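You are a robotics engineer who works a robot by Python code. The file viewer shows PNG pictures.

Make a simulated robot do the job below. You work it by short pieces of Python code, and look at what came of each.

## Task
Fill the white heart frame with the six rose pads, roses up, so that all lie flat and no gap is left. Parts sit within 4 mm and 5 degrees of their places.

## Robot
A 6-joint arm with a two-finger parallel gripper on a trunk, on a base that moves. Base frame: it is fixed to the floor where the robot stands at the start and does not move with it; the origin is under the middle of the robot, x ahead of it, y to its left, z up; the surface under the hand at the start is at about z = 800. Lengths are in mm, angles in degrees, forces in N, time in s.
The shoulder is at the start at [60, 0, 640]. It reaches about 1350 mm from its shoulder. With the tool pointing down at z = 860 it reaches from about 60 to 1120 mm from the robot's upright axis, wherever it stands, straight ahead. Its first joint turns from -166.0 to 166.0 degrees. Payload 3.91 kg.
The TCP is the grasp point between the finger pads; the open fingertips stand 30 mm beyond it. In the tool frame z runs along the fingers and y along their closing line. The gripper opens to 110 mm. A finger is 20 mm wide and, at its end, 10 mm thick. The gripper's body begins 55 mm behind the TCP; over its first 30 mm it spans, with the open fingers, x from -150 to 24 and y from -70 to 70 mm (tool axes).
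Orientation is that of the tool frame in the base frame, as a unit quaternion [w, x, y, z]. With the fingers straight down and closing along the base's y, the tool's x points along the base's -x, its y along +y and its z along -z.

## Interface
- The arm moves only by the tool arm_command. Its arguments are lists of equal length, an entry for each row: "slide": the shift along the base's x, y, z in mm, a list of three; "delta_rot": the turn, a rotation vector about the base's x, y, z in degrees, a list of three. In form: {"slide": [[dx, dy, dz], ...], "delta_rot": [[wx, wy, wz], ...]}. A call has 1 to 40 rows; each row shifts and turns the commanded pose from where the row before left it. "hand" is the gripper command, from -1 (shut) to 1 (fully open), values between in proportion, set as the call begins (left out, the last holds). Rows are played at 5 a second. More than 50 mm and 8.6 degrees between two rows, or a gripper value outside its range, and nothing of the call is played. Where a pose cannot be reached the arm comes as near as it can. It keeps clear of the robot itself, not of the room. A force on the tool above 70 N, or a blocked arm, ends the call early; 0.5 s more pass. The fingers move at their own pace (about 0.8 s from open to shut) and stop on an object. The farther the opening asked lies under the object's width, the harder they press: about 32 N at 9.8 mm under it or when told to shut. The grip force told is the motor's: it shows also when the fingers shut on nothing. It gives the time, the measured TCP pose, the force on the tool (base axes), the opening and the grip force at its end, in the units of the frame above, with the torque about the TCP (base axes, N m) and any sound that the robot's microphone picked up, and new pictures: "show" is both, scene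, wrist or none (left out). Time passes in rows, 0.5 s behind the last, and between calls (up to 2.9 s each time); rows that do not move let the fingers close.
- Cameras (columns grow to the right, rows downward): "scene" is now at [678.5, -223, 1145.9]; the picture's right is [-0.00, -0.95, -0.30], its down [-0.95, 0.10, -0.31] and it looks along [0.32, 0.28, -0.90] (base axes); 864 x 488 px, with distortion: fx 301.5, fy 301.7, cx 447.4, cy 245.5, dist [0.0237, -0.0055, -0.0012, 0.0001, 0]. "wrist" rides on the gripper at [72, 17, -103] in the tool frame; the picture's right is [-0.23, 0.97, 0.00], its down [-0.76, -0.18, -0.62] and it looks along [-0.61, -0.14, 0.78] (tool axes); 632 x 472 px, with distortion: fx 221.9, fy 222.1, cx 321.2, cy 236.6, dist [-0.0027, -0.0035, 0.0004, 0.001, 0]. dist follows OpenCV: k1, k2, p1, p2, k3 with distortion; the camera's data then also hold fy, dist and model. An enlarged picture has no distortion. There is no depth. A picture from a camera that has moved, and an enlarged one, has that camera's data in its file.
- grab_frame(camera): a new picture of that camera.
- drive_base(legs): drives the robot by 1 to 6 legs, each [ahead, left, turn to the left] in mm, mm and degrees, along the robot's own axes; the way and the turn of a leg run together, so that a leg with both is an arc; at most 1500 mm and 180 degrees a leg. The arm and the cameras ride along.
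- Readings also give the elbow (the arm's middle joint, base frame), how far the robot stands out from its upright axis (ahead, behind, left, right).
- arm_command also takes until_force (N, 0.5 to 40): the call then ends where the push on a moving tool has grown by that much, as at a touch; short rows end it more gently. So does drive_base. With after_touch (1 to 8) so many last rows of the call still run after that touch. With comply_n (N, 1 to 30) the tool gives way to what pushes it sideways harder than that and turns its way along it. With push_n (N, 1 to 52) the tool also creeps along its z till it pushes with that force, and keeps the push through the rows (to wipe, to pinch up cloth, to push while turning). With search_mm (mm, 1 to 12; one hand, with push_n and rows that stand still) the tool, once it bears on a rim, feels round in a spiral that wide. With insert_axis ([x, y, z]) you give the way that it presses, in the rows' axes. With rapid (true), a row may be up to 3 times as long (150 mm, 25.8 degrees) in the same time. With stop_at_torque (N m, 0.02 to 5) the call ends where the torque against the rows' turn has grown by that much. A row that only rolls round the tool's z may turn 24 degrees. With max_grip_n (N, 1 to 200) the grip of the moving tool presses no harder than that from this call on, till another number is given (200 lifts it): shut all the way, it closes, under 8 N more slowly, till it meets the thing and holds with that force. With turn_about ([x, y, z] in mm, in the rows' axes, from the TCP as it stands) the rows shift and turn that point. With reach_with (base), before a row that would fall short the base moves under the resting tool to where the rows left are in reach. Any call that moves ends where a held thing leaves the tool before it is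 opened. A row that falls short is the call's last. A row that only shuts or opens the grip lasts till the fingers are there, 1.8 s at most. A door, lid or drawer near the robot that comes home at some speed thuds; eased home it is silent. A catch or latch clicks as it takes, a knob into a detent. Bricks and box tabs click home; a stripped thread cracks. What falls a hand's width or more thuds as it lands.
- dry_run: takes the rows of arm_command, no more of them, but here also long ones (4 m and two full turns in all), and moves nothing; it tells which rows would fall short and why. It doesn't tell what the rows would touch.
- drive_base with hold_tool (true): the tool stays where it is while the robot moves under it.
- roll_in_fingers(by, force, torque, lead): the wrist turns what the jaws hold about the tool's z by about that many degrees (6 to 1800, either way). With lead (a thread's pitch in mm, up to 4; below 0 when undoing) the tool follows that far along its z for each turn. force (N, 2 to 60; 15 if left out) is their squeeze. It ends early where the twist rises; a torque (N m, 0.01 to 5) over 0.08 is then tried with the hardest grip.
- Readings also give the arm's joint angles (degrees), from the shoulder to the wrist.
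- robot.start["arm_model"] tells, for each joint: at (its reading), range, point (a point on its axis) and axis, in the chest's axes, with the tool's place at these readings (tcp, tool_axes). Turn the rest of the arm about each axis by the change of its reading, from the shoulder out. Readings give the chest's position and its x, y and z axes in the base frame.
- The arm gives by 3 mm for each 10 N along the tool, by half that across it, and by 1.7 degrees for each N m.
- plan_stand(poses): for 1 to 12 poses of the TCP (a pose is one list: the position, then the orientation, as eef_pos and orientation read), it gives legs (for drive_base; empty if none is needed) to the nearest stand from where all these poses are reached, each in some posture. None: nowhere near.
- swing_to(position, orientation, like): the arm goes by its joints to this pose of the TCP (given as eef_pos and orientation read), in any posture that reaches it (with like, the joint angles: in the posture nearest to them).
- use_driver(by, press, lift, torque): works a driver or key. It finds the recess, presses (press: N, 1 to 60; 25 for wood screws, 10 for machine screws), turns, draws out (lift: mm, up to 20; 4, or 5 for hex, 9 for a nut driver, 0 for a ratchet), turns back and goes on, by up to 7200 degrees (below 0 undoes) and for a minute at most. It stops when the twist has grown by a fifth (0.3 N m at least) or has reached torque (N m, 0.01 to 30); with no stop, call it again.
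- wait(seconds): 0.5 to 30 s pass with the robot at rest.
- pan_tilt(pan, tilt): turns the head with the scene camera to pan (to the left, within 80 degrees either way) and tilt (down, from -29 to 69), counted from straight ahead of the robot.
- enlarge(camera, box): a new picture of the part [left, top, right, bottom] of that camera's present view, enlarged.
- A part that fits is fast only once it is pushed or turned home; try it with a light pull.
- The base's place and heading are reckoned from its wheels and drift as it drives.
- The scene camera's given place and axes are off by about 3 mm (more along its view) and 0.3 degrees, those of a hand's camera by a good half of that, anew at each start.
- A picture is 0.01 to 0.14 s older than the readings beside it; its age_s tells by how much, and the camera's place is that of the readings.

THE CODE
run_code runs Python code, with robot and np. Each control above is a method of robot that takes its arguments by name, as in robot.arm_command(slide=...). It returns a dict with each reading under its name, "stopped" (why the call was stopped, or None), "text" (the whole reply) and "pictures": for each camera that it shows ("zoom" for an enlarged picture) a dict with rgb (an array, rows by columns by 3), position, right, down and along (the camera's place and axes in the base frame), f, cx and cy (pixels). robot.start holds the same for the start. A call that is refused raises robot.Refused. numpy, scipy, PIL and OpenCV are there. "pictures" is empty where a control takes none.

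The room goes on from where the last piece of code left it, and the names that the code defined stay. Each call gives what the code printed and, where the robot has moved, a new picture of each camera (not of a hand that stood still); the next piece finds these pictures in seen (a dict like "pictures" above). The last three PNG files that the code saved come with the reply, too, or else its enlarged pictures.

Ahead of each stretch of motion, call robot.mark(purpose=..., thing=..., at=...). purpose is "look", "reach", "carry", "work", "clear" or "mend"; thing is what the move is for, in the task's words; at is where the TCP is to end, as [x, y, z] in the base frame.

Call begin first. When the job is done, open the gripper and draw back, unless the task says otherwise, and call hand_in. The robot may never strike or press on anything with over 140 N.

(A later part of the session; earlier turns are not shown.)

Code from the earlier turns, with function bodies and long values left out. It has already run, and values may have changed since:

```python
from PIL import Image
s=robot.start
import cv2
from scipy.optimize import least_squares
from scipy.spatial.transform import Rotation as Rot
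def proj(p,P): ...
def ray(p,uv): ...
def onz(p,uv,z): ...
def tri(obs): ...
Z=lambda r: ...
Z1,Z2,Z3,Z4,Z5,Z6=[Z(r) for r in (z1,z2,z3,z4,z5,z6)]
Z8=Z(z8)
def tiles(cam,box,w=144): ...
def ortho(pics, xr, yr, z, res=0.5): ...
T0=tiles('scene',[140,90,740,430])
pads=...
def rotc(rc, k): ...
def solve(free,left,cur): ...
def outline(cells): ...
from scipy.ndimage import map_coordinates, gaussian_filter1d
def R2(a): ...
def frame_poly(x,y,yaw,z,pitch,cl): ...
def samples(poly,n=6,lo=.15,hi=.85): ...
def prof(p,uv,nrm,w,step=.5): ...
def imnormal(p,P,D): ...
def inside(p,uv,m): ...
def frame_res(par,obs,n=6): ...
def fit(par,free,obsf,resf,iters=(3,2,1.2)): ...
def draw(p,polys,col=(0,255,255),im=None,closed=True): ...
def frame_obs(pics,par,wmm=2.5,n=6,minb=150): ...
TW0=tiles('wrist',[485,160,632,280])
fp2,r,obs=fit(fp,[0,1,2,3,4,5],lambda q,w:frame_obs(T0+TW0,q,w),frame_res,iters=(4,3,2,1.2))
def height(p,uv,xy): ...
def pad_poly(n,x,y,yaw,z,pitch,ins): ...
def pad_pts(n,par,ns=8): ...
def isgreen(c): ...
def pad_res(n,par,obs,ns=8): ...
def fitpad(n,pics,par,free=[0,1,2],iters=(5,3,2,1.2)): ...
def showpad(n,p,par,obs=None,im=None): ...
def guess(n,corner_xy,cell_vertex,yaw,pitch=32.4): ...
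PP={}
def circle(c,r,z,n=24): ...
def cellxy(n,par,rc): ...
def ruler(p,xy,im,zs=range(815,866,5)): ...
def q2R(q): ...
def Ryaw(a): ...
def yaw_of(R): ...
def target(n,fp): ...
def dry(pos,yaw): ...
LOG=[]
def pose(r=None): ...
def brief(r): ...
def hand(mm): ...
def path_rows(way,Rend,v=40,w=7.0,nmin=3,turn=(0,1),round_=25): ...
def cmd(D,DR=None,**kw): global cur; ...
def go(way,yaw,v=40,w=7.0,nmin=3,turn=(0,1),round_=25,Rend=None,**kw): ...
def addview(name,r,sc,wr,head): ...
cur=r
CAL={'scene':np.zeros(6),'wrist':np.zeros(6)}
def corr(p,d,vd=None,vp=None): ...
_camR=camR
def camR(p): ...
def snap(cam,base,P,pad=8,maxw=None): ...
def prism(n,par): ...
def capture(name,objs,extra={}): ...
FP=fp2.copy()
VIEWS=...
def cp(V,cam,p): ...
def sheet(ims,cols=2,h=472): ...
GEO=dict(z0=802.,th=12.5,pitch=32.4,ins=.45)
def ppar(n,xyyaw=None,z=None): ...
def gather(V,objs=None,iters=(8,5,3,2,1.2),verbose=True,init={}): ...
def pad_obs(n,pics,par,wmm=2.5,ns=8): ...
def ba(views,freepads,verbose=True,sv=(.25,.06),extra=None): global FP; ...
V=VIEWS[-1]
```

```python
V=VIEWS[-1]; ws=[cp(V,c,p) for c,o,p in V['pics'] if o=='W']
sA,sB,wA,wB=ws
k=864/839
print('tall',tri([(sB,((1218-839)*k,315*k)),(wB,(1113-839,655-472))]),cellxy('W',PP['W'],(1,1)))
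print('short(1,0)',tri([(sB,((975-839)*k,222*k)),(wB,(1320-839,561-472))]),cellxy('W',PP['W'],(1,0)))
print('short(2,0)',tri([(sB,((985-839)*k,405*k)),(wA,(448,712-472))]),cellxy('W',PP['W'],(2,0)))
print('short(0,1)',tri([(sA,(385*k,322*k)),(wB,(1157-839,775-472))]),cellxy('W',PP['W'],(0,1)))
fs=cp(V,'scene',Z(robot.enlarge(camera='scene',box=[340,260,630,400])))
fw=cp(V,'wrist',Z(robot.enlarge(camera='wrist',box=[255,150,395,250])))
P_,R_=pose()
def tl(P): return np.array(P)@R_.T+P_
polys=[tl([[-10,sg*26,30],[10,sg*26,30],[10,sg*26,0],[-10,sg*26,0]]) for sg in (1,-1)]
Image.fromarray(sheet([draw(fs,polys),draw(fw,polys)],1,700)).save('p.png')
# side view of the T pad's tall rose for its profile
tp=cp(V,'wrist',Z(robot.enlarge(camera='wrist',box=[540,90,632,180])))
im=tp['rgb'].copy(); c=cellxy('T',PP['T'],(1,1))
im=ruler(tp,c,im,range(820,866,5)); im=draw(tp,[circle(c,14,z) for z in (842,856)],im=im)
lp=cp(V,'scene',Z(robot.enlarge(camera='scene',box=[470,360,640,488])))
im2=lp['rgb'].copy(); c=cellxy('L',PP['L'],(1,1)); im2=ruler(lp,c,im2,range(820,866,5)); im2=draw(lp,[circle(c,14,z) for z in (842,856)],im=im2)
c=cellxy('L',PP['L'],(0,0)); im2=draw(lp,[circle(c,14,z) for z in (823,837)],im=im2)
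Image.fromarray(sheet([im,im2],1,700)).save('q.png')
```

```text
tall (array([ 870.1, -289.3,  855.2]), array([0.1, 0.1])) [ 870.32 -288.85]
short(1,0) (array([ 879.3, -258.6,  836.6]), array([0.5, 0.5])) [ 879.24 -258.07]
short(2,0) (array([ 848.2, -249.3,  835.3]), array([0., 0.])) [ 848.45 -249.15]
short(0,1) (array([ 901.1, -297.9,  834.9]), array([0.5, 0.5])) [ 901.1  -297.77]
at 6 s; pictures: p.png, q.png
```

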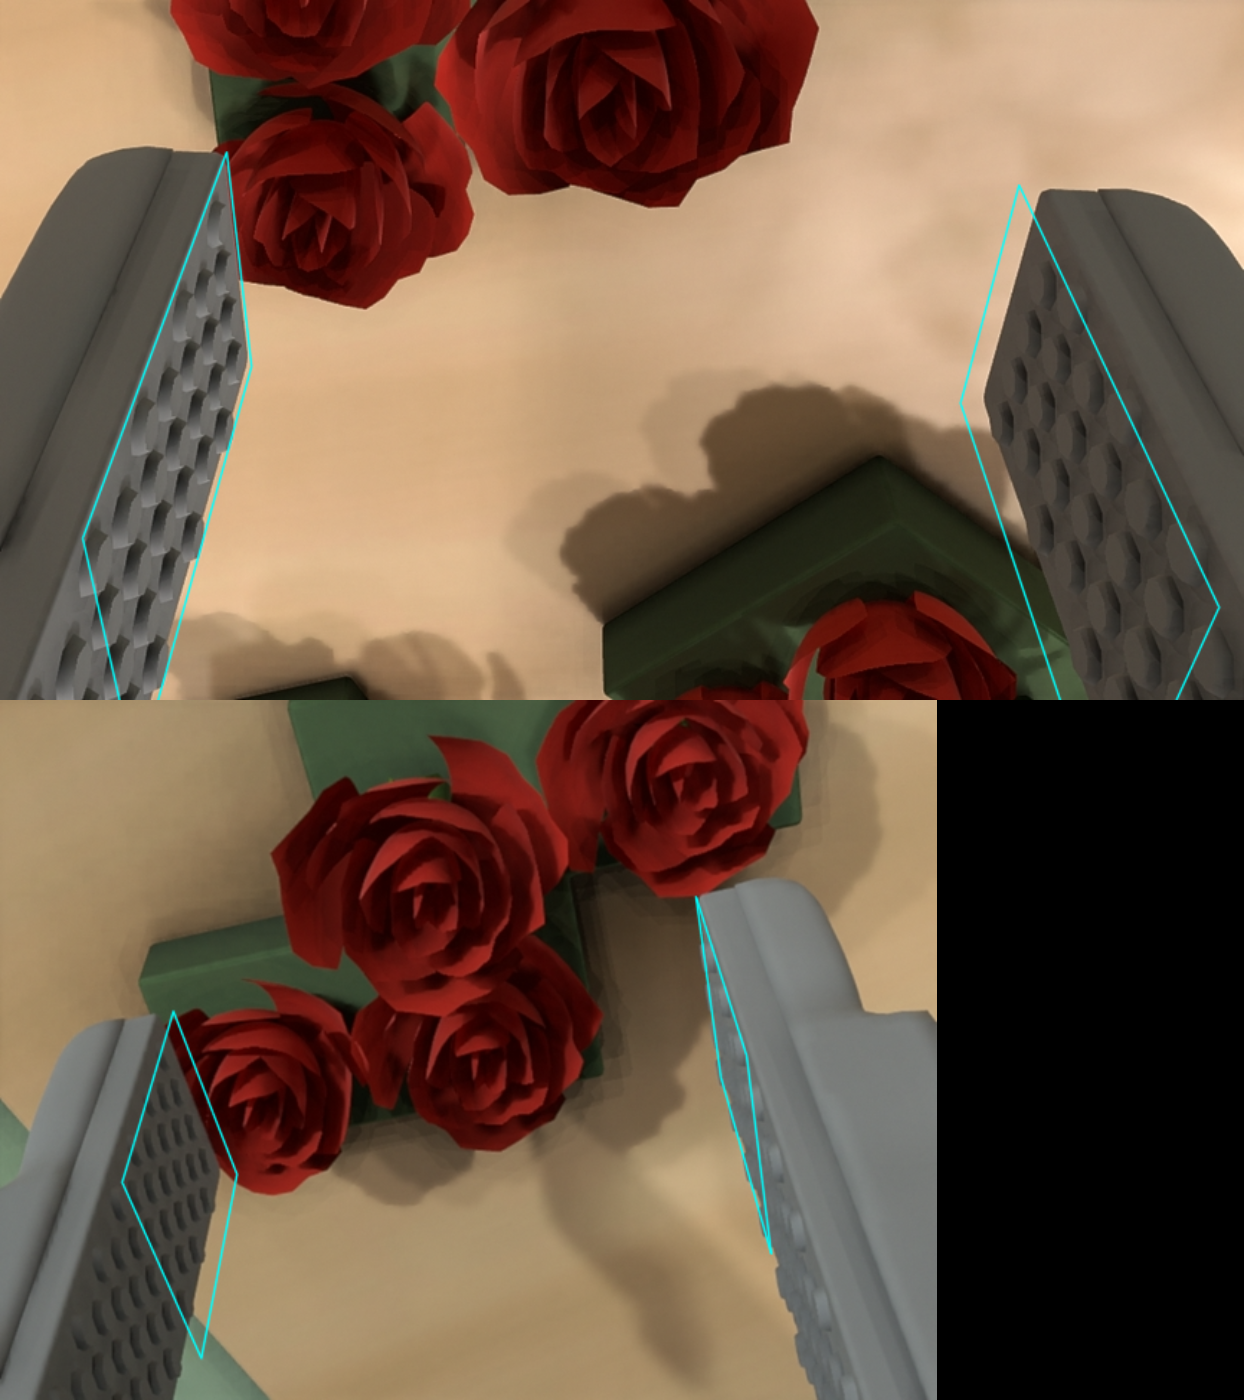

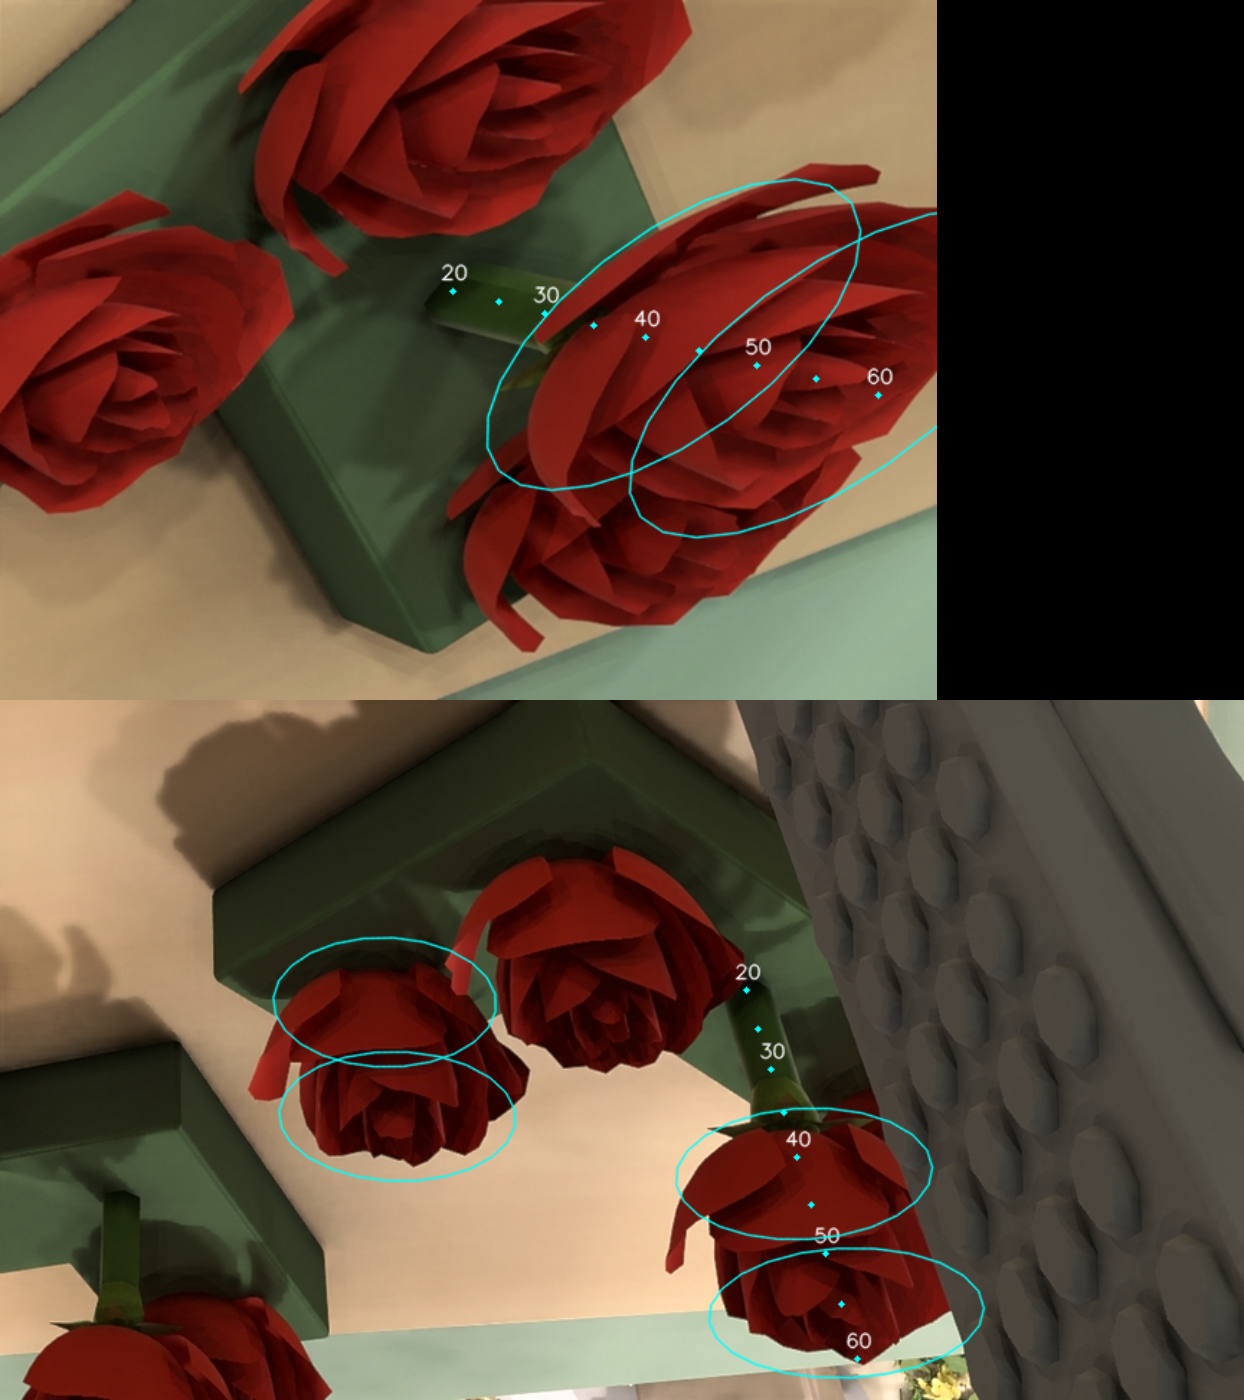

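```python
Vh=VIEWS[-1]
rawfs=Z(robot.enlarge(camera='scene',box=[340,260,630,400])); rawfw=Z(robot.enlarge(camera='wrist',box=[255,150,395,250]))
FO=[('scene',rawfs,np.array([226,153])/1.44,(-1,1)),('scene',rawfs,np.array([247,362])/1.44,(1,1)),('scene',rawfs,np.array([1042,190])/1.44,(-1,-1)),('scene',rawfs,np.array([984,398])/1.44,(1,-1)),
    ('wrist',rawfw,np.array([697,197])/1.483,(1,1)),('wrist',rawfw,np.array([155,314])/1.483,(1,-1))]
def fing(show=False):
    P_,R_=Vh['pose']; A=[];b=[]
    for cam,p,uv,(sx,sy) in FO:
        c=corr(p,CAL[cam]); o=R_.T@(c['position']-P_); d=ray(c,uv)[0]@R_; M=np.eye(3)-np.outer(d,d)
        A.append(M@np.diag([sx,sy,1.])/.2); b.append(M@o/.2)
    A.append(np.diag([1/.5,1/1.,1/.5])); b.append(np.array([10/.5,26.5/1.,30/.5]))
    A=np.vstack(A); b=np.concatenate(b); x=np.linalg.lstsq(A,b,rcond=None)[0]
    if show: print('finger',x,(A@x-b))
    return A@x-b
fing(True); ba(VIEWS,list(pads),verbose=False,extra=fing); fing(True)
```

```text
finger [ 9.78 26.91 29.97] [-0.33  3.48 -0.8  -0.14  2.22 -0.54 -0.09  2.21  1.12  1.39  2.88 -0.11  0.    3.19 -0.24 -1.52  3.89  0.59 -0.43  0.41 -0.06]
scene [ 1.04 -1.34 -0.3   0.19  0.12 -0.12] [0.12 0.15 0.17 0.04 0.04 0.03]
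wrist [ 0.82  0.18  0.49  0.13  0.02 -0.18] [0.13 0.2  0.21 0.04 0.03 0.04]
frame [862.65 187.67   3.03 827.97  32.05   0.56] [0.44 0.56 0.05 0.43 0.04]
{'z0': 808.06, 'th': 11.88, 'pitch': 32.05, 'ins': 0.71} [0.37 0.07 0.04 0.03]
Z [927.66  16.78   7.56] [0.37 0.39 0.1 ]
T [950.53 -85.32  23.05] [0.33 0.32 0.07]
W [ 870.46 -288.24  -16.14] [0.25 0.24 0.07]
L [ 716.25 -320.86   33.7 ] [0.22 0.22 0.07]
S [ 676.07 -213.76    8.67] [0.22 0.22 0.07]
P [654.12 253.56  11.26] [0.45 0.6  0.1 ]
start [ 0.13  0.09  0.04 -0.03  0.03  0.  ]
hoverW [-0.13 -0.09 -0.04 -0.04  0.    0.03]
finger [ 9.72 26.96 30.09] [ 0.06  0.55 -0.22 -0.09 -0.61  0.29 -0.72 -0.57  0.29  0.33 -0.15 -0.42  0.18  0.21  0.07 -0.85  0.97 -0.08 -0.56  0.46  0.17]
at 6 s; pictures: 092_zoom.png, 093_zoom.png
```

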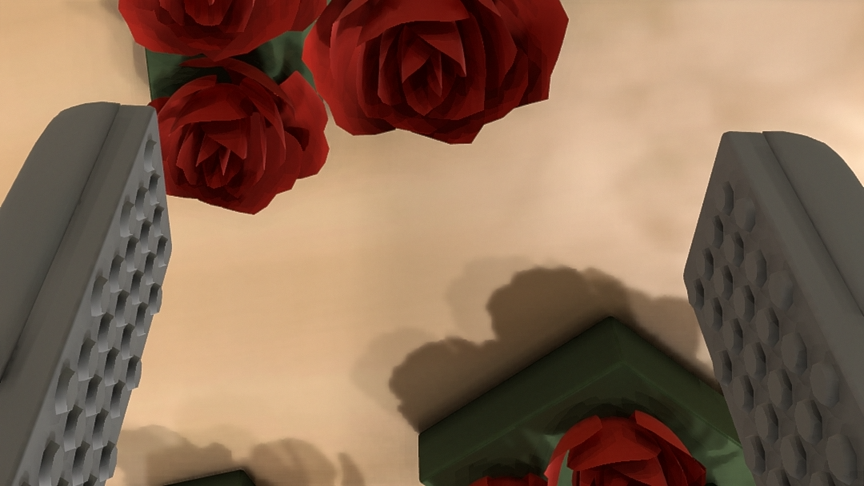

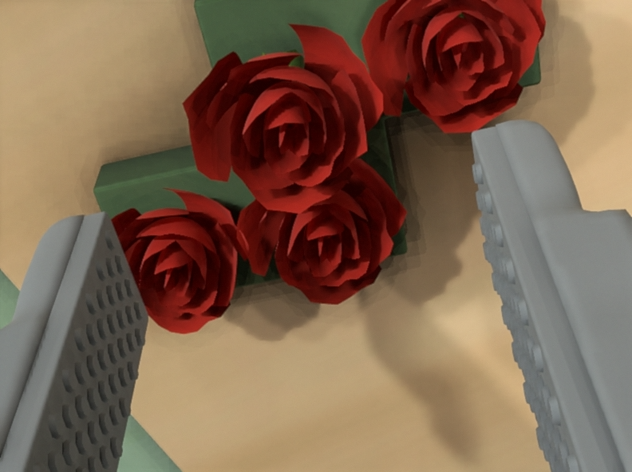

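```python
GZ=871.0
def descend_grasp(n,yaw,name,z=GZ,grip=20):
    xy=PP[n][:2]; p,_=pose()
    robot.mark(purpose='reach',thing=name,at=[float(xy[0]),float(xy[1]),z])
    r=go([[xy[0],xy[1],z+22],[xy[0],xy[1],z]],yaw,v=12,nmin=4,turn=(0,.6),until_force=6)
    if r['stopped']: return r
    return cmd([[0,0,0]],hand=-1,max_grip_n=grip)
r=descend_grasp('W',PP['W'][2],'rose pad (W shape)')
print(r['text'])
```

```text
t 8.1 pos [ 869.5 -288.1  871.7] yaw -16.10 tilt [-0.21  0.15] F [-0.5, 0.1, 2.2] T [0.06, -0.03, 0.0] gap 52.2 grip 0.8 stop None
t 10.0 pos [ 870.2 -287.3  872.2] yaw -16.21 tilt [-0.13 -0.1 ] F [-1.1, -0.4, 3.7] T [0.07, -0.07, 0.0] gap 26.6 grip 18.3 stop None
time_s: 10.0
eef_pos: [870.2, -287.3, 872.2]
orientation: [0.001, 0.141, 0.99, -0.001]
force: [-1.1, -0.4, 3.7]
mean force: [-0.83, -0.39, 3.3]
wrist_torque: [0.07, -0.07, 0.0]
finger_gap: 26.6
grasp_force: 18.3
joint angles: [19.6, 27.0, 0.0, 75.3, 0.0, 77.4, -3.4]
elbow: [351.7, -102.2, 1146.8]
joints allow a turn about the tool's z of: [170.0, -170.0]
robot x, y, heading: [-1.1, 0.4, 0.2]
stands out: [985.0, 305.0, 305.0, 349.0]
chest position: [63.4, -1.3, 645.6]
chest axes: [[1.0, -0.0001, -0.0046], [0.0001, 1.0, 0.0014], [0.0046, -0.0014, 1.0]]
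head pan, tilt: [4.1, 29.8]
at 10 s; pictures: scene, wrist
```

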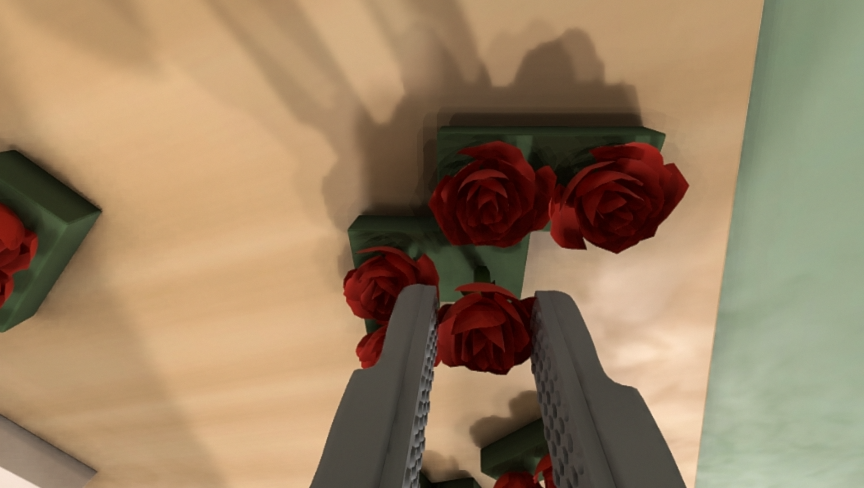

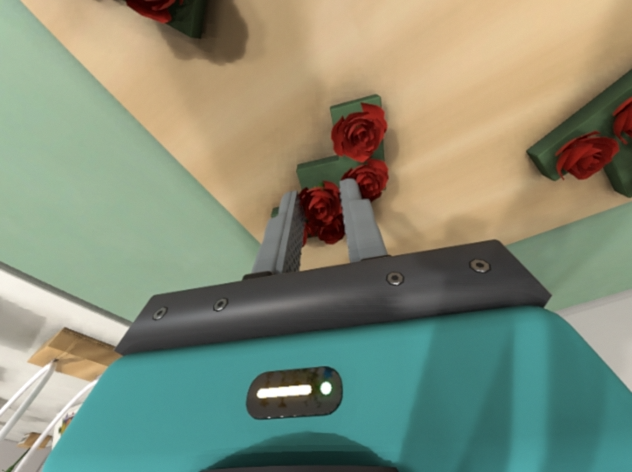

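```python
def localpics(pics,T):
    # express cameras in the pad's frame; T=(pos,R) of pad (origin: bottom, under the handle)
    out=[]
    for p in pics:
        q=dict(p); q['position']=T[1].T@(p['position']-T[0]); R=camR(p)@T[1]; q['_R']=R; q['right'],q['down'],q['along']=R; q['src']=p; out.append(q)
    return out
def fit6(n,pics,T,iters=(3,2,1.2,.8),prior=(3,3,2,2,2,5)):
    g=ppar(n,[0,0,0],0.); P=pad_pts(n,g,8)[0]; T0_=T; x=np.zeros(6)
    mk=lambda x:(T0_[0]+x[:3],Rot.from_rotvec(x[3:],degrees=True).as_matrix()@T0_[1])
    for w in iters:
        obs=pad_obs(n,localpics(pics,mk(x)),g,w)
        def f(x):
            t,R=mk(x); Pw=P@R.T+t
            r=np.concatenate([((proj(p['src'],Pw[i])-q)*nr).sum(1)/sc for p,i,q,nr,sc in obs])/.15
            return np.r_[np.sign(r)*np.sqrt(2*np.log1p(r*r/2)),x/np.array(prior)]
        r=least_squares(f,x); x=r.x
    sd=np.sqrt(np.diag(np.linalg.inv(r.jac.T@r.jac)))
    print('fit6',n,'n',len(r.fun)-6,'med %.2f'%(np.median(abs(r.fun[:-6]))*.15),'delta',x,'sd',sd)
    return mk(x)
def Rz(a): return Rot.from_euler('z',a,degrees=True).as_matrix()
def padT(n): return np.array([*PP[n][:2],GEO['z0']]),Rz(PP[n][2])
def prismT(n,T): return prism(n,ppar(n,[0,0,0],0.))@T[1].T+T[0]
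def showT(n,p,T,im=None):
    P=prismT(n,T); h=len(P)//2; return draw(p,[P[h:]],(0,255,255),draw(p,[P[:h]],(255,255,0),im))
def grabheld(n,T):
    out=[]
    for cam in ('scene','wrist'):
        base=robot.grab_frame(camera=cam)['pictures'][cam]
        out+=[(cam,p) for p in snap(cam,base,prismT(n,T),pad=14,maxw=400 if cam=='scene' else 200)]
    return out
def desc(T):
    y=np.degrees(np.arctan2(T[1][1,0],T[1][0,0])); tl=Rot.from_matrix(T[1]@Rz(-y)).as_rotvec(degrees=True)
    return 'pos %s yaw %.2f tilt %s'%(T[0],y,tl[:2])
# tool pose from the wrist camera's finer axes
_w=[(pose(r)[1],camR(r['pictures']['wrist'])) for r in [s]+LOG if 'wrist' in r['pictures']]
RCT=Rot.from_matrix([c@R for R,c in _w]).mean().as_matrix()
def fpose():
    w=robot.grab_frame(camera='wrist')['pictures']['wrist']; return pose()[0],camR(w).T@RCT
def inhand(T,tp): return tp[1].T@(T[0]-tp[0]), tp[1].T@T[1]
def outhand(H,tp): return tp[0]+tp[1]@H[0], tp[1]@H[1]
def toolfor(H,T): R=T[1]@H[1].T; return T[0]-R@H[0],R
def measure_grasp(n):
    raw=grabheld(n,padT(n)); pics=[corr(p,CAL[c]) for c,p in raw]
    T=fit6(n,pics,padT(n),iters=(4,3,2,1.2,.8)); H=inhand(T,fpose()); print(desc(T),'| in hand',H[0]); return T,H,pics
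T,H,pics=measure_grasp('W')
Image.fromarray(sheet([showT('W',p,T) for p in pics],2)).save('p.png')
```

```text
fit6 W n 56 med 0.03 delta [ 0.38 -0.63  0.11 -0.15  0.03 -0.05] sd [0.07 0.03 0.12 0.2  0.37 0.06]
pos [ 870.84 -288.87  808.17] yaw -16.19 tilt [-0.15  0.03] | in hand [-0.93 -1.27 64.04]
at 10 s; pictures: p.png
```

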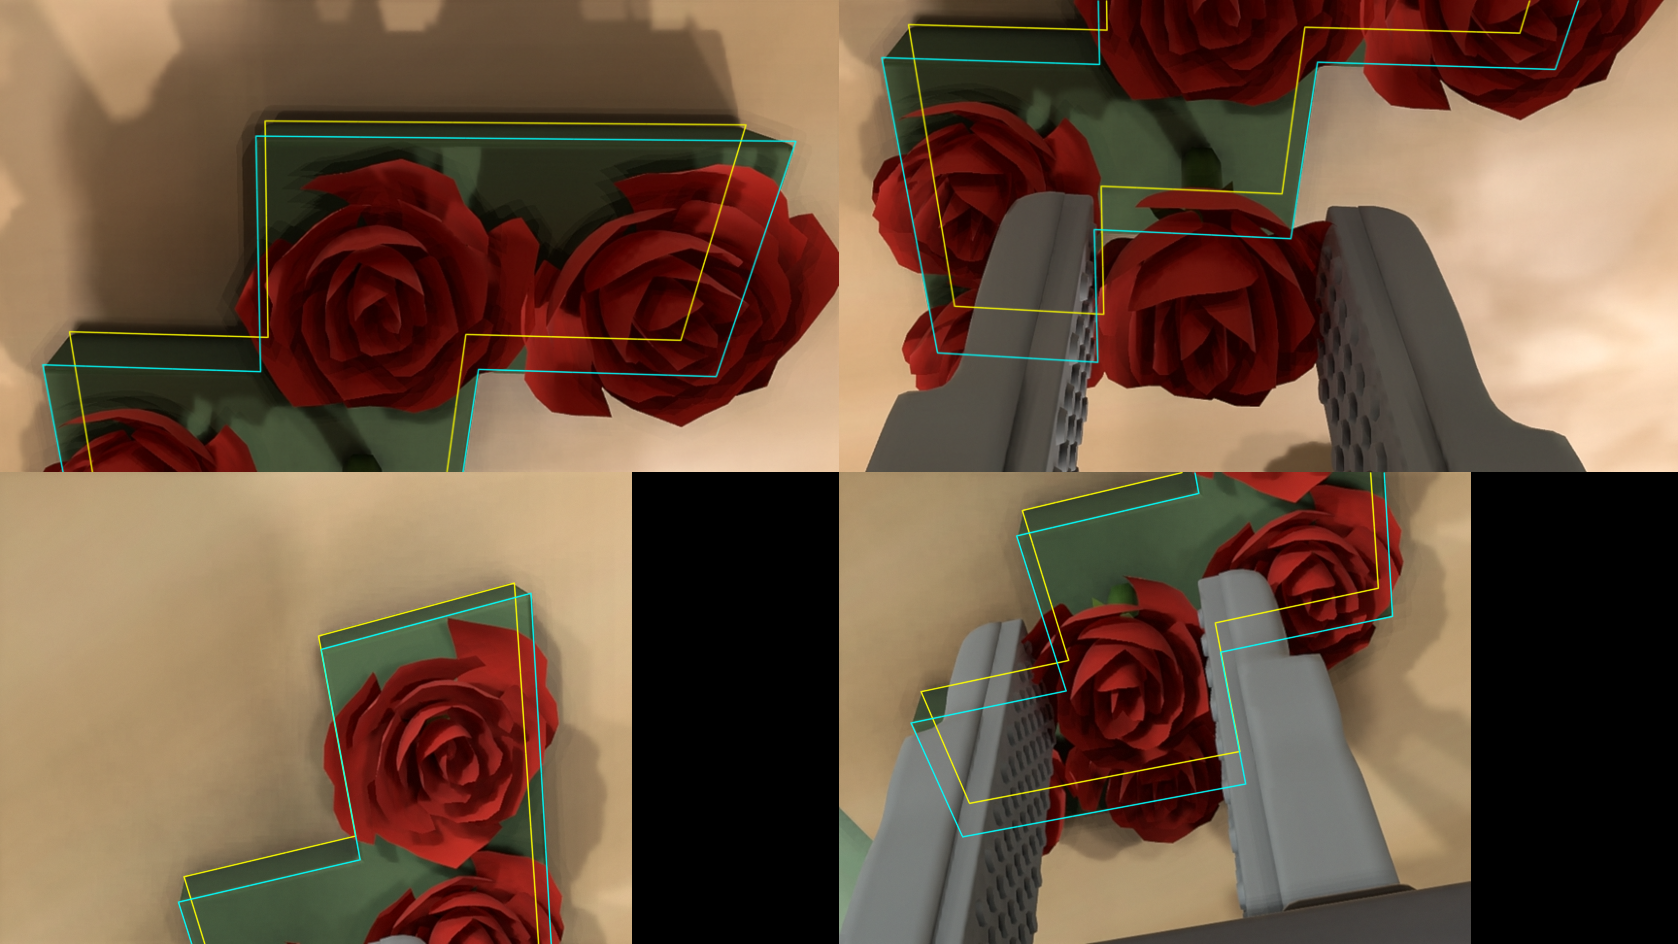

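```python
def targT(n,z,off=(0,0,0)):
    xy,yw=target(n,FP); return np.array([xy[0]+off[0],xy[1]+off[1],z]),Rz(yw+off[2])
def carry(n,H,name,zh,zc=952,via=[]):
    tp=toolfor(H,targT(n,zh)); p,_=pose()
    robot.mark(purpose='carry',thing=name,at=[float(tp[0][0]),float(tp[0][1]),float(tp[0][2]-zh+815)])
    yaw=yaw_of(tp[1])
    return go([[p[0],p[1],zc]]+via+[[tp[0][0],tp[0][1],zc],tp[0]],yaw,v=38,turn=(.2,.85),round_=18)
r=carry('W',H,'rose pad (W shape)',840)
```

```text
t 16.1 pos [890.8 254.5 903.4] yaw 3.09 tilt [0.11 0.12] F [0.6, -0.4, 0.3] T [-0.03, 0.01, 0.04] gap 26.6 grip 18.7 stop None
at 16 s; pictures: scene, wrist
```

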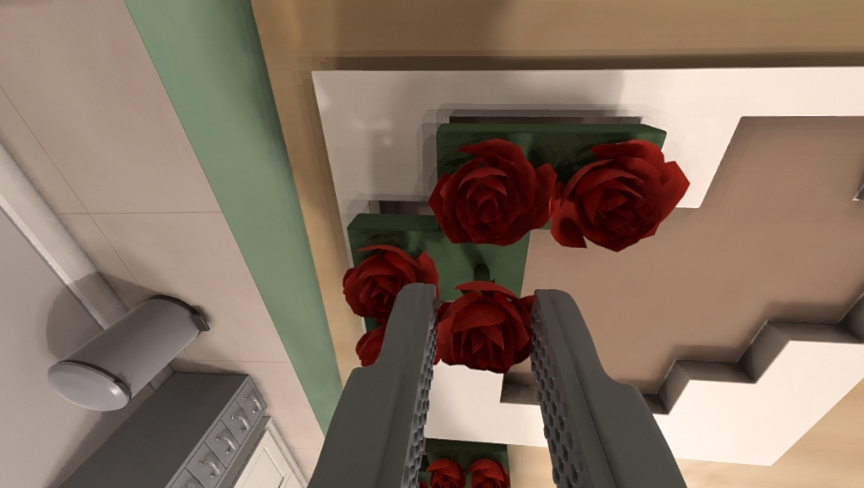

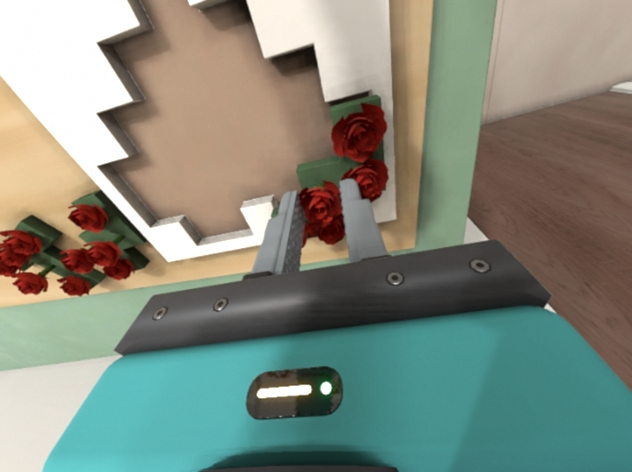

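```python
def pad_obs(n,pics,par,wmm=2.5,ns=8):
    P,D=pad_pts(n,par,ns); obs=[]; h=len(P)//2
    out=np.c_[D[:,1],-D[:,0],np.zeros(len(D))]
    for p in pics:
        facing=((np.array(p['position'])-P)*out).sum(1)>0
        sil=np.r_[facing[:h],~facing[h:]]
        uv,nr,sc=imnormal(p,P,D); ok=sil&inside(p,uv,8)&((P-p['position'])@p['along']>10)
        if ok.sum()==0: continue
        w=max(4,wmm*np.median(sc[ok]))
        t,pr=prof(p,uv,nr,w+3); sg=(pr[...,0]-pr[...,1])/(pr[...,0]+pr[...,1]+60)*200
        g=gaussian_filter1d(np.minimum(sg,35),1.6,axis=1,order=1)
        m=7; inc=np.roll(pr,m,1); outc=np.roll(pr,-m,1)
        good=(inc[...,1]>inc[...,0]+1)&(inc[...,1]<150)&(inc[...,2]<inc[...,1]*.92+2)&((outc[...,0]>outc[...,1]*1.02)|(outc[...,0]>195))&(outc[...,1]>.56*outc[...,0])&(outc[...,0]>45)&(outc[...,0]>inc[...,0]+8)
        # against a bright ground use the brightness edge, which is sharper
        gb=gaussian_filter1d(pr[...,0],1.6,axis=1,order=1)/4
        g=np.where((outc[...,0].max(1)>150)[:,None],gb,g)
        gg=np.where(good,g,-1); i=gg[:,m:-m].argmax(1)+m; ar=np.arange(len(i)); gm=gg[ar,i]
        den=g[ar,i-1]-2*g[ar,i]+g[ar,i+1]; off=np.where(den<0,.5*(g[ar,i-1]-g[ar,i+1])/np.minimum(den,-1e-9),0)
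        tt=t[i]+np.clip(off,-1,1)*.5; q=uv+nr*tt[:,None]
        ok&=(gm>1.2)&(abs(off)<1)&inside(p,q,5)
        idx=np.where(ok)[0]
        if len(idx): obs.append((p,idx,q[idx],nr[idx],sc[idx]))
    return obs
def frame_obs(pics,par,wmm=2.5,n=6,minb=130):
    P,D=samples(frame_poly(*par),n); obs=[]
    for p in pics:
        uv,nr,sc=imnormal(p,P,D); ok=inside(p,uv,8)&((P-p['position'])@p['along']>10)
        if ok.sum()==0: continue
        w=max(3,wmm*np.median(sc[ok]))
        t,pr=prof(p,uv,nr,w); g=gaussian_filter1d(pr[...,2],1.2,axis=1,order=1)
        i=g[:,2:-2].argmax(1)+2; ar=np.arange(len(i)); gm=g[ar,i]
        den=g[ar,i-1]-2*gm+g[ar,i+1]; off=np.where(den<0,.5*(g[ar,i-1]-g[ar,i+1])/np.minimum(den,-1e-9),0)
        tt=t[i]+np.clip(off,-1,1)*.5; q=uv+nr*tt[:,None]
        outc=pr[ar,np.minimum(i+5,len(t)-1)]; inc=pr[ar,np.maximum(i-5,0)]
        ok&=(gm>2.5)&(abs(off)<1)&(outc.min(1)>minb)&(outc.max(1)-outc.min(1)<55)&(outc[:,0]>=outc[:,2]-1)&inside(p,q,4)
        ok&=(inc[:,1]>.6*inc[:,0])&(inc[:,0]>=inc[:,1]-1)    # not a rose, a pad or a finger in front
        idx=np.where(ok)[0]
        if len(idx): obs.append((p,idx,q[idx],nr[idx],sc[idx]))
    return obs
V=capture('placeW',['F','Z','P']); gather(V,iters=(4,3,2,1.2))
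ba(VIEWS,list(pads),verbose=False,extra=fing)
gather(V,iters=(2,1.2),verbose=False); ba(VIEWS,list(pads),verbose=True,extra=fing)
def measure_held(n,H):
    tp=fpose(); T=outhand(H,tp); raw=grabheld(n,T); pics=[corr(p,CAL[c]) for c,p in raw]
    T=fit6(n,pics,T,iters=(3,2,1.2,.8)); H=inhand(T,tp); print(desc(T),'| in hand',H[0]); return T,H,pics
T,H,pics=measure_held('W',H); print('target',desc(targT('W',815)))
Image.fromarray(sheet([draw(p,[frame_poly(*FP)],(255,0,255),showT('W',p,T)) for p in pics],2)).save('p.png')
```

```text
placeW scene F shift [-1.04 -0.9   0.1 ] n 52 med 0.09
placeW scene P shift [-0.63 -0.68  0.11] n 8 med 0.01
placeW wrist F shift [-0.84  1.17 -0.04] n 111 med 0.28
placeW wrist P none
placeW wrist Z shift [-0.27  0.43  2.63] n 20 med 0.27
scene [ 1.02 -1.67  0.04  0.37  0.21  0.09] [0.11 0.13 0.15 0.03 0.03 0.02]
wrist [ 0.84  1.09 -0.24  0.04 -0.03  0.08] [0.11 0.17 0.15 0.03 0.02 0.02]
frame [861.85 187.99   3.19 828.24  32.06   0.53] [0.23 0.22 0.03 0.26 0.03]
{'z0': 808.43, 'th': 11.91, 'pitch': 32.06, 'ins': 0.76} [0.26 0.07 0.02 0.02]
Z [927.21  17.11   7.78] [0.22 0.2  0.08]
T [950.31 -84.88  23.23] [0.21 0.2  0.06]
W [ 870.86 -287.97  -15.91] [0.21 0.21 0.06]
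L [ 716.91 -321.06   33.86] [0.21 0.21 0.07]
S [ 676.4  -213.96    8.84] [0.2  0.19 0.07]
P [653.08 253.14  11.4 ] [0.26 0.27 0.08]
start [ 0.15 -0.19  0.11 -0.03 -0.08 -0.1 ]
hoverW [ 0.1  -0.04 -0.08 -0.05 -0.05 -0.  ]
placeW [-0.25  0.23 -0.03 -0.07 -0.02 -0.1 ]
start scene F 200 med 0.06 mean -0.04
start scene L 36 med 0.11 mean -0.11
start scene P 28 med 0.04 mean 0.03
start scene S 32 med 0.09 mean 0.03
start scene T 28 med 0.05 mean 0.01
start scene W 76 med 0.10 mean -0.03
start scene Z 60 med 0.05 mean 0.02
start wrist F 250 med 0.09 mean 0.05
start wrist L 32 med 0.11 mean 0.05
start wrist P 13 med 0.08 mean 0.08
start wrist S 30 med 0.05 mean -0.02
hoverW scene S 32 med 0.09 mean -0.05
hoverW scene T 21 med 0.09 mean -0.06
hoverW wrist T 29 med 0.03 mean -0.02
hoverW wrist W 36 med 0.10 mean -0.02
hoverW scene L 6 med 0.06 mean -0.02
hoverW scene W 16 med 0.12 mean 0.12
placeW scene F 52 med 0.12 mean -0.02
placeW scene P 8 med 0.06 mean -0.05
placeW wrist F 112 med 0.09 mean 0.03
placeW wrist Z 21 med 0.06 mean 0.05
scene [ 1.01 -1.65  0.01  0.36  0.2   0.09] [0.11 0.13 0.15 0.03 0.03 0.02]
wrist [ 0.87  1.08 -0.27  0.05 -0.03  0.08] [0.11 0.17 0.15 0.03 0.02 0.02]
frame [861.87 187.95   3.18 828.28  32.06   0.54] [0.23 0.22 0.03 0.26 0.03]
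{'z0': 808.43, 'th': 11.91, 'pitch': 32.06, 'ins': 0.76} [0.26 0.06 0.02 0.02]
Z [927.25  17.1    7.71] [0.22 0.2  0.08]
T [950.32 -84.9   23.22] [0.21 0.2  0.06]
W [ 870.85 -287.98  -15.91] [0.21 0.21 0.06]
L [ 716.9  -321.06   33.86] [0.21 0.21 0.07]
S [ 676.41 -213.97    8.83] [0.2  0.19 0.07]
P [653.12 253.13  11.4 ] [0.25 0.27 0.08]
start [ 0.15 -0.2   0.09 -0.02 -0.08 -0.1 ]
hoverW [ 0.1  -0.05 -0.08 -0.05 -0.04 -0.01]
placeW [-0.25  0.24 -0.01 -0.08 -0.03 -0.1 ]
fit6 W n 63 med 0.11 delta [-0.63  2.28 -0.51 -0.18 -0.38 -0.01] sd [0.06 0.05 0.1  0.26 0.33 0.06]
pos [891.11 255.53 838.85] yaw 3.02 tilt [-0.31 -0.26] | in hand [-0.42  1.04 64.55]
target pos [890.32 253.76 815.  ] yaw 3.18 tilt [0. 0.]
at 16 s; pictures: p.png
```

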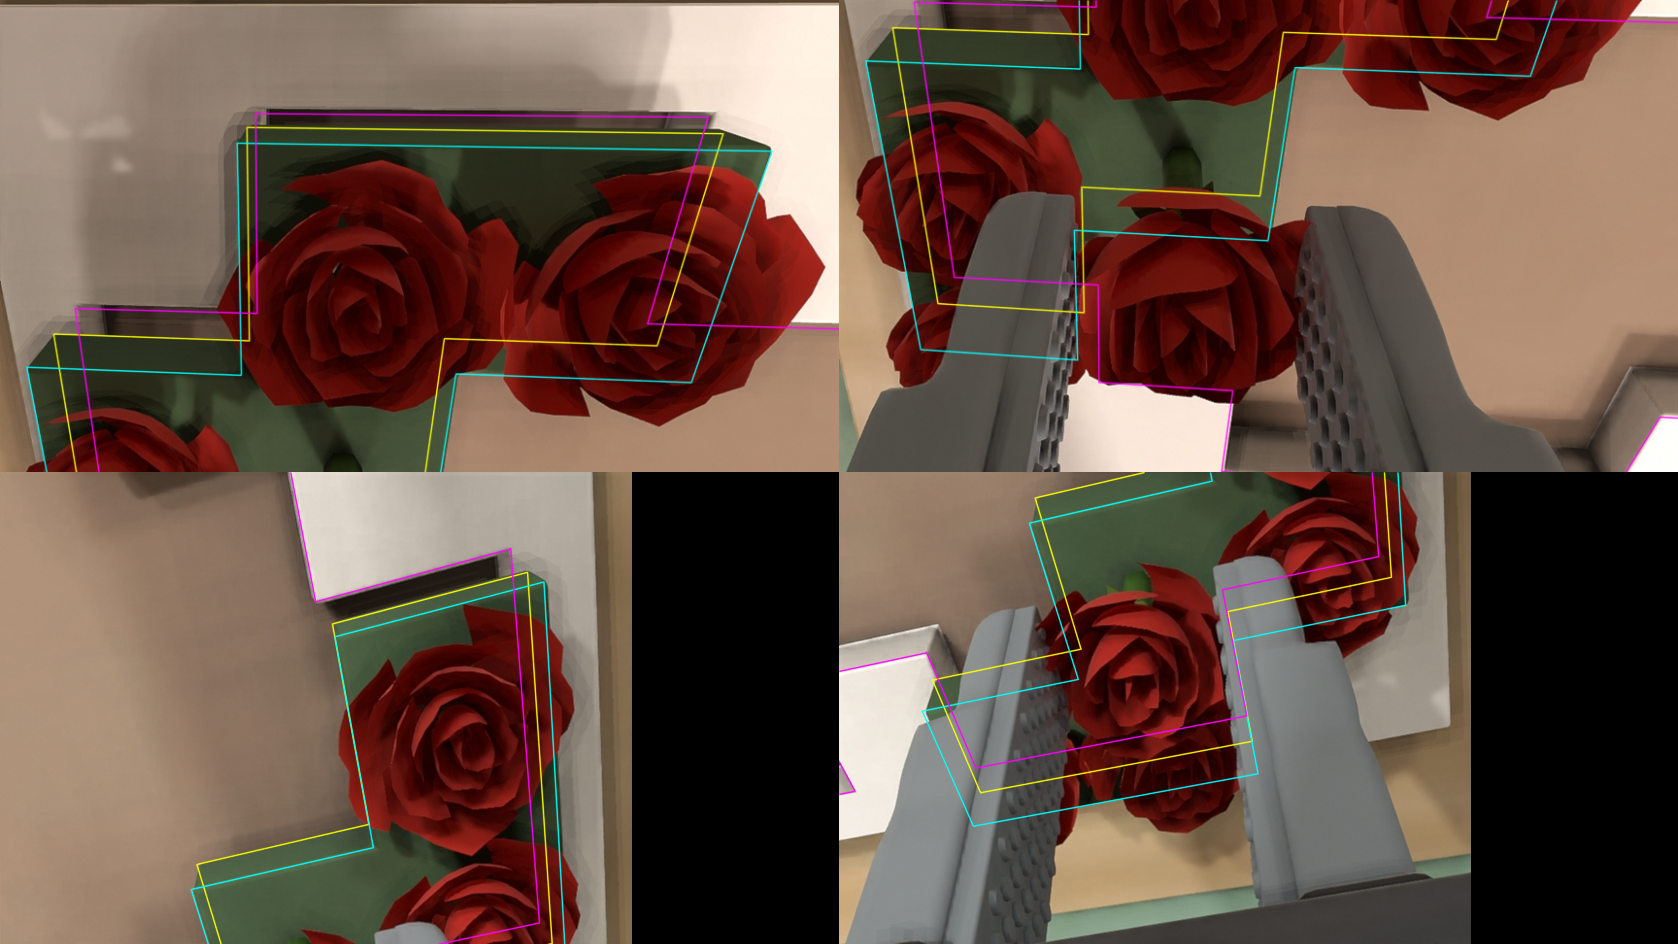

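```python
g=robot.grab_frame(camera='wrist'); print(g['text']); print(list(g))
for r in [s]+LOG+[g]:
    if 'eef_pos' not in r: continue
    P_,R_=pose(r)
    for c,p in r['pictures'].items(): print(c,P_,R_.T@(p['position']-P_),Rot.from_matrix(camR(p)@R_).as_rotvec(degrees=True))
for V in VIEWS[1:]:
    P_,R_=V['pose']
    for c,p in V['base'].items(): print(V['name'],c,P_,p['position'],R_.T@(p['position']-P_),Rot.from_matrix(camR(p)@R_).as_rotvec(degrees=True))
    print({(c,tuple(p['position'])) for c,o,p in V['pics']})
    w=V['base']['wrist']; sc=V['base']['scene']; print('scene in wrist',camR(w)@(sc['position']-w['position']),Rot.from_matrix(camR(sc)@camR(w).T).as_rotvec(degrees=True))
```

```text
taken
['stopped', 'text', 'taken', 'pictures']
scene [ 540.1 -245.8 1089.2] [-138.45   22.52  -56.7 ] [-1.15 28.1  85.38]
wrist [ 540.1 -245.8 1089.2] [  72.47   16.14 -103.2 ] [ 27.38  34.47 -98.91]
scene [ 874.  -288.5  911.8] [-137.95   23.31  -56.18] [-1.16 28.   85.52]
wrist [ 874.  -288.5  911.8] [  72.53   16.27 -103.  ] [ 27.34  34.63 -98.79]
hoverW scene [ 874.  -288.6  911.8] [ 935.5 -299.3  951.2] [-62.05   6.81 -39.41] [ 26.57 -20.36  88.78]
hoverW wrist [ 874.  -288.6  911.8] [ 808.7 -253.3 1015. ] [  72.55   16.36 -103.1 ] [ 27.34  34.62 -98.79]
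{('scene', (np.float64(935.5), np.float64(-299.3), np.float64(951.2))), ('wrist', (np.float64(808.7), np.float64(-253.3), np.float64(1015.0)))}
scene in wrist [ 21.52  64.46 132.84] [  -7.44   94.47 -137.7 ]
placeW scene [890.8 254.5 903.4] [952.  265.  942.7] [-61.6    7.26 -39.41] [ 26.45 -20.38  88.75]
placeW wrist [890.8 254.5 903.4] [ 817.4  268.3 1005.1] [  72.75   17.95 -101.52] [ 27.33  34.69 -98.73]
{('scene', (np.float64(952.0), np.float64(265.0), np.float64(942.7))), ('wrist', (np.float64(817.4), np.float64(268.3), np.float64(1005.1)))}
scene in wrist [ 20.36  65.36 131.66] [  -7.41   94.46 -137.76]
at 16 s; pictures: none, as the robot has not moved
```

```python
r=robot.wait(seconds=0.5); brief(r); P_,R_=pose(r)
for c in ('scene','wrist'):
    for k in range(2):
        p=robot.grab_frame(camera=c)['pictures'][c]; print(c,p['position'],R_.T@(p['position']-P_),Rot.from_matrix(camR(p)@R_).as_rotvec(degrees=True),p['age_s'])
print({c:seen[c]['position'] for c in seen})
print(LOG[-1]['text']); print(r['text'])
```

```text
t 16.6 pos [890.1 254.3 904.5] yaw 3.09 tilt [0.11 0.12] F [-0.1, 0.2, -0.1] T [0.0, 0.04, 0.02] gap 26.6 grip 18.3 stop None
scene [952.  263.9 942.6] [-62.25   6.32 -38.21] [ 26.45 -20.38  88.75] 0.039
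scene [952.  263.9 942.6] [-62.25   6.32 -38.21] [ 26.45 -20.38  88.75] 0.039
wrist [ 816.6  265.6 1006.2] [  72.98   15.46 -101.53] [ 27.28  34.66 -98.75] 0.017
wrist [ 816.6  265.6 1006.2] [  72.98   15.46 -101.53] [ 27.28  34.66 -98.75] 0.017
{'scene': array([952. , 265. , 942.7]), 'wrist': array([ 817.4,  268.3, 1005.1])}
time_s: 16.1
eef_pos: [890.8, 254.5, 903.4]
orientation: [-0.001, -0.027, 1.0, 0.001]
force: [0.6, -0.4, 0.3]
wrist_torque: [-0.03, 0.01, 0.04]
finger_gap: 26.6
grasp_force: 18.7
joint angles: [-17.1, 27.6, 0.0, 71.1, 0.0, 81.1, 14.0]
elbow: [362.8, 91.9, 1145.3]
joints allow a turn about the tool's z of: [150.0, -180.0]
robot x, y, heading: [-1.1, 0.4, 0.2]
stands out: [1002.0, 304.0, 312.0, 305.0]
chest position: [64.6, 0.8, 644.4]
chest axes: [[1.0, 0.0, -0.0051], [0.0, 1.0, -0.0013], [0.0051, 0.0013, 1.0]]
head pan, tilt: [4.1, 29.8]
time_s: 16.6
eef_pos: [890.1, 254.3, 904.5]
orientation: [-0.001, -0.027, 1.0, 0.001]
force: [-0.1, 0.2, -0.1]
mean force: [-0.02, -0.22, 0.1]
wrist_torque: [0.0, 0.04, 0.02]
finger_gap: 26.6
grasp_force: 18.3
joint angles: [-17.0, 27.5, 0.0, 71.1, 0.0, 81.1, 14.0]
elbow: [364.0, 92.3, 1142.1]
robot x, y, heading: [-1.1, 0.4, 0.2]
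stands out: [1002.0, 304.0, 311.0, 305.0]
chest position: [64.6, 0.8, 644.4]
chest axes: [[1.0, 0.0, -0.0051], [0.0, 1.0, -0.0013], [0.0051, 0.0013, 1.0]]
head pan, tilt: [4.1, 29.8]
at 17 s; pictures: scene, wrist
```

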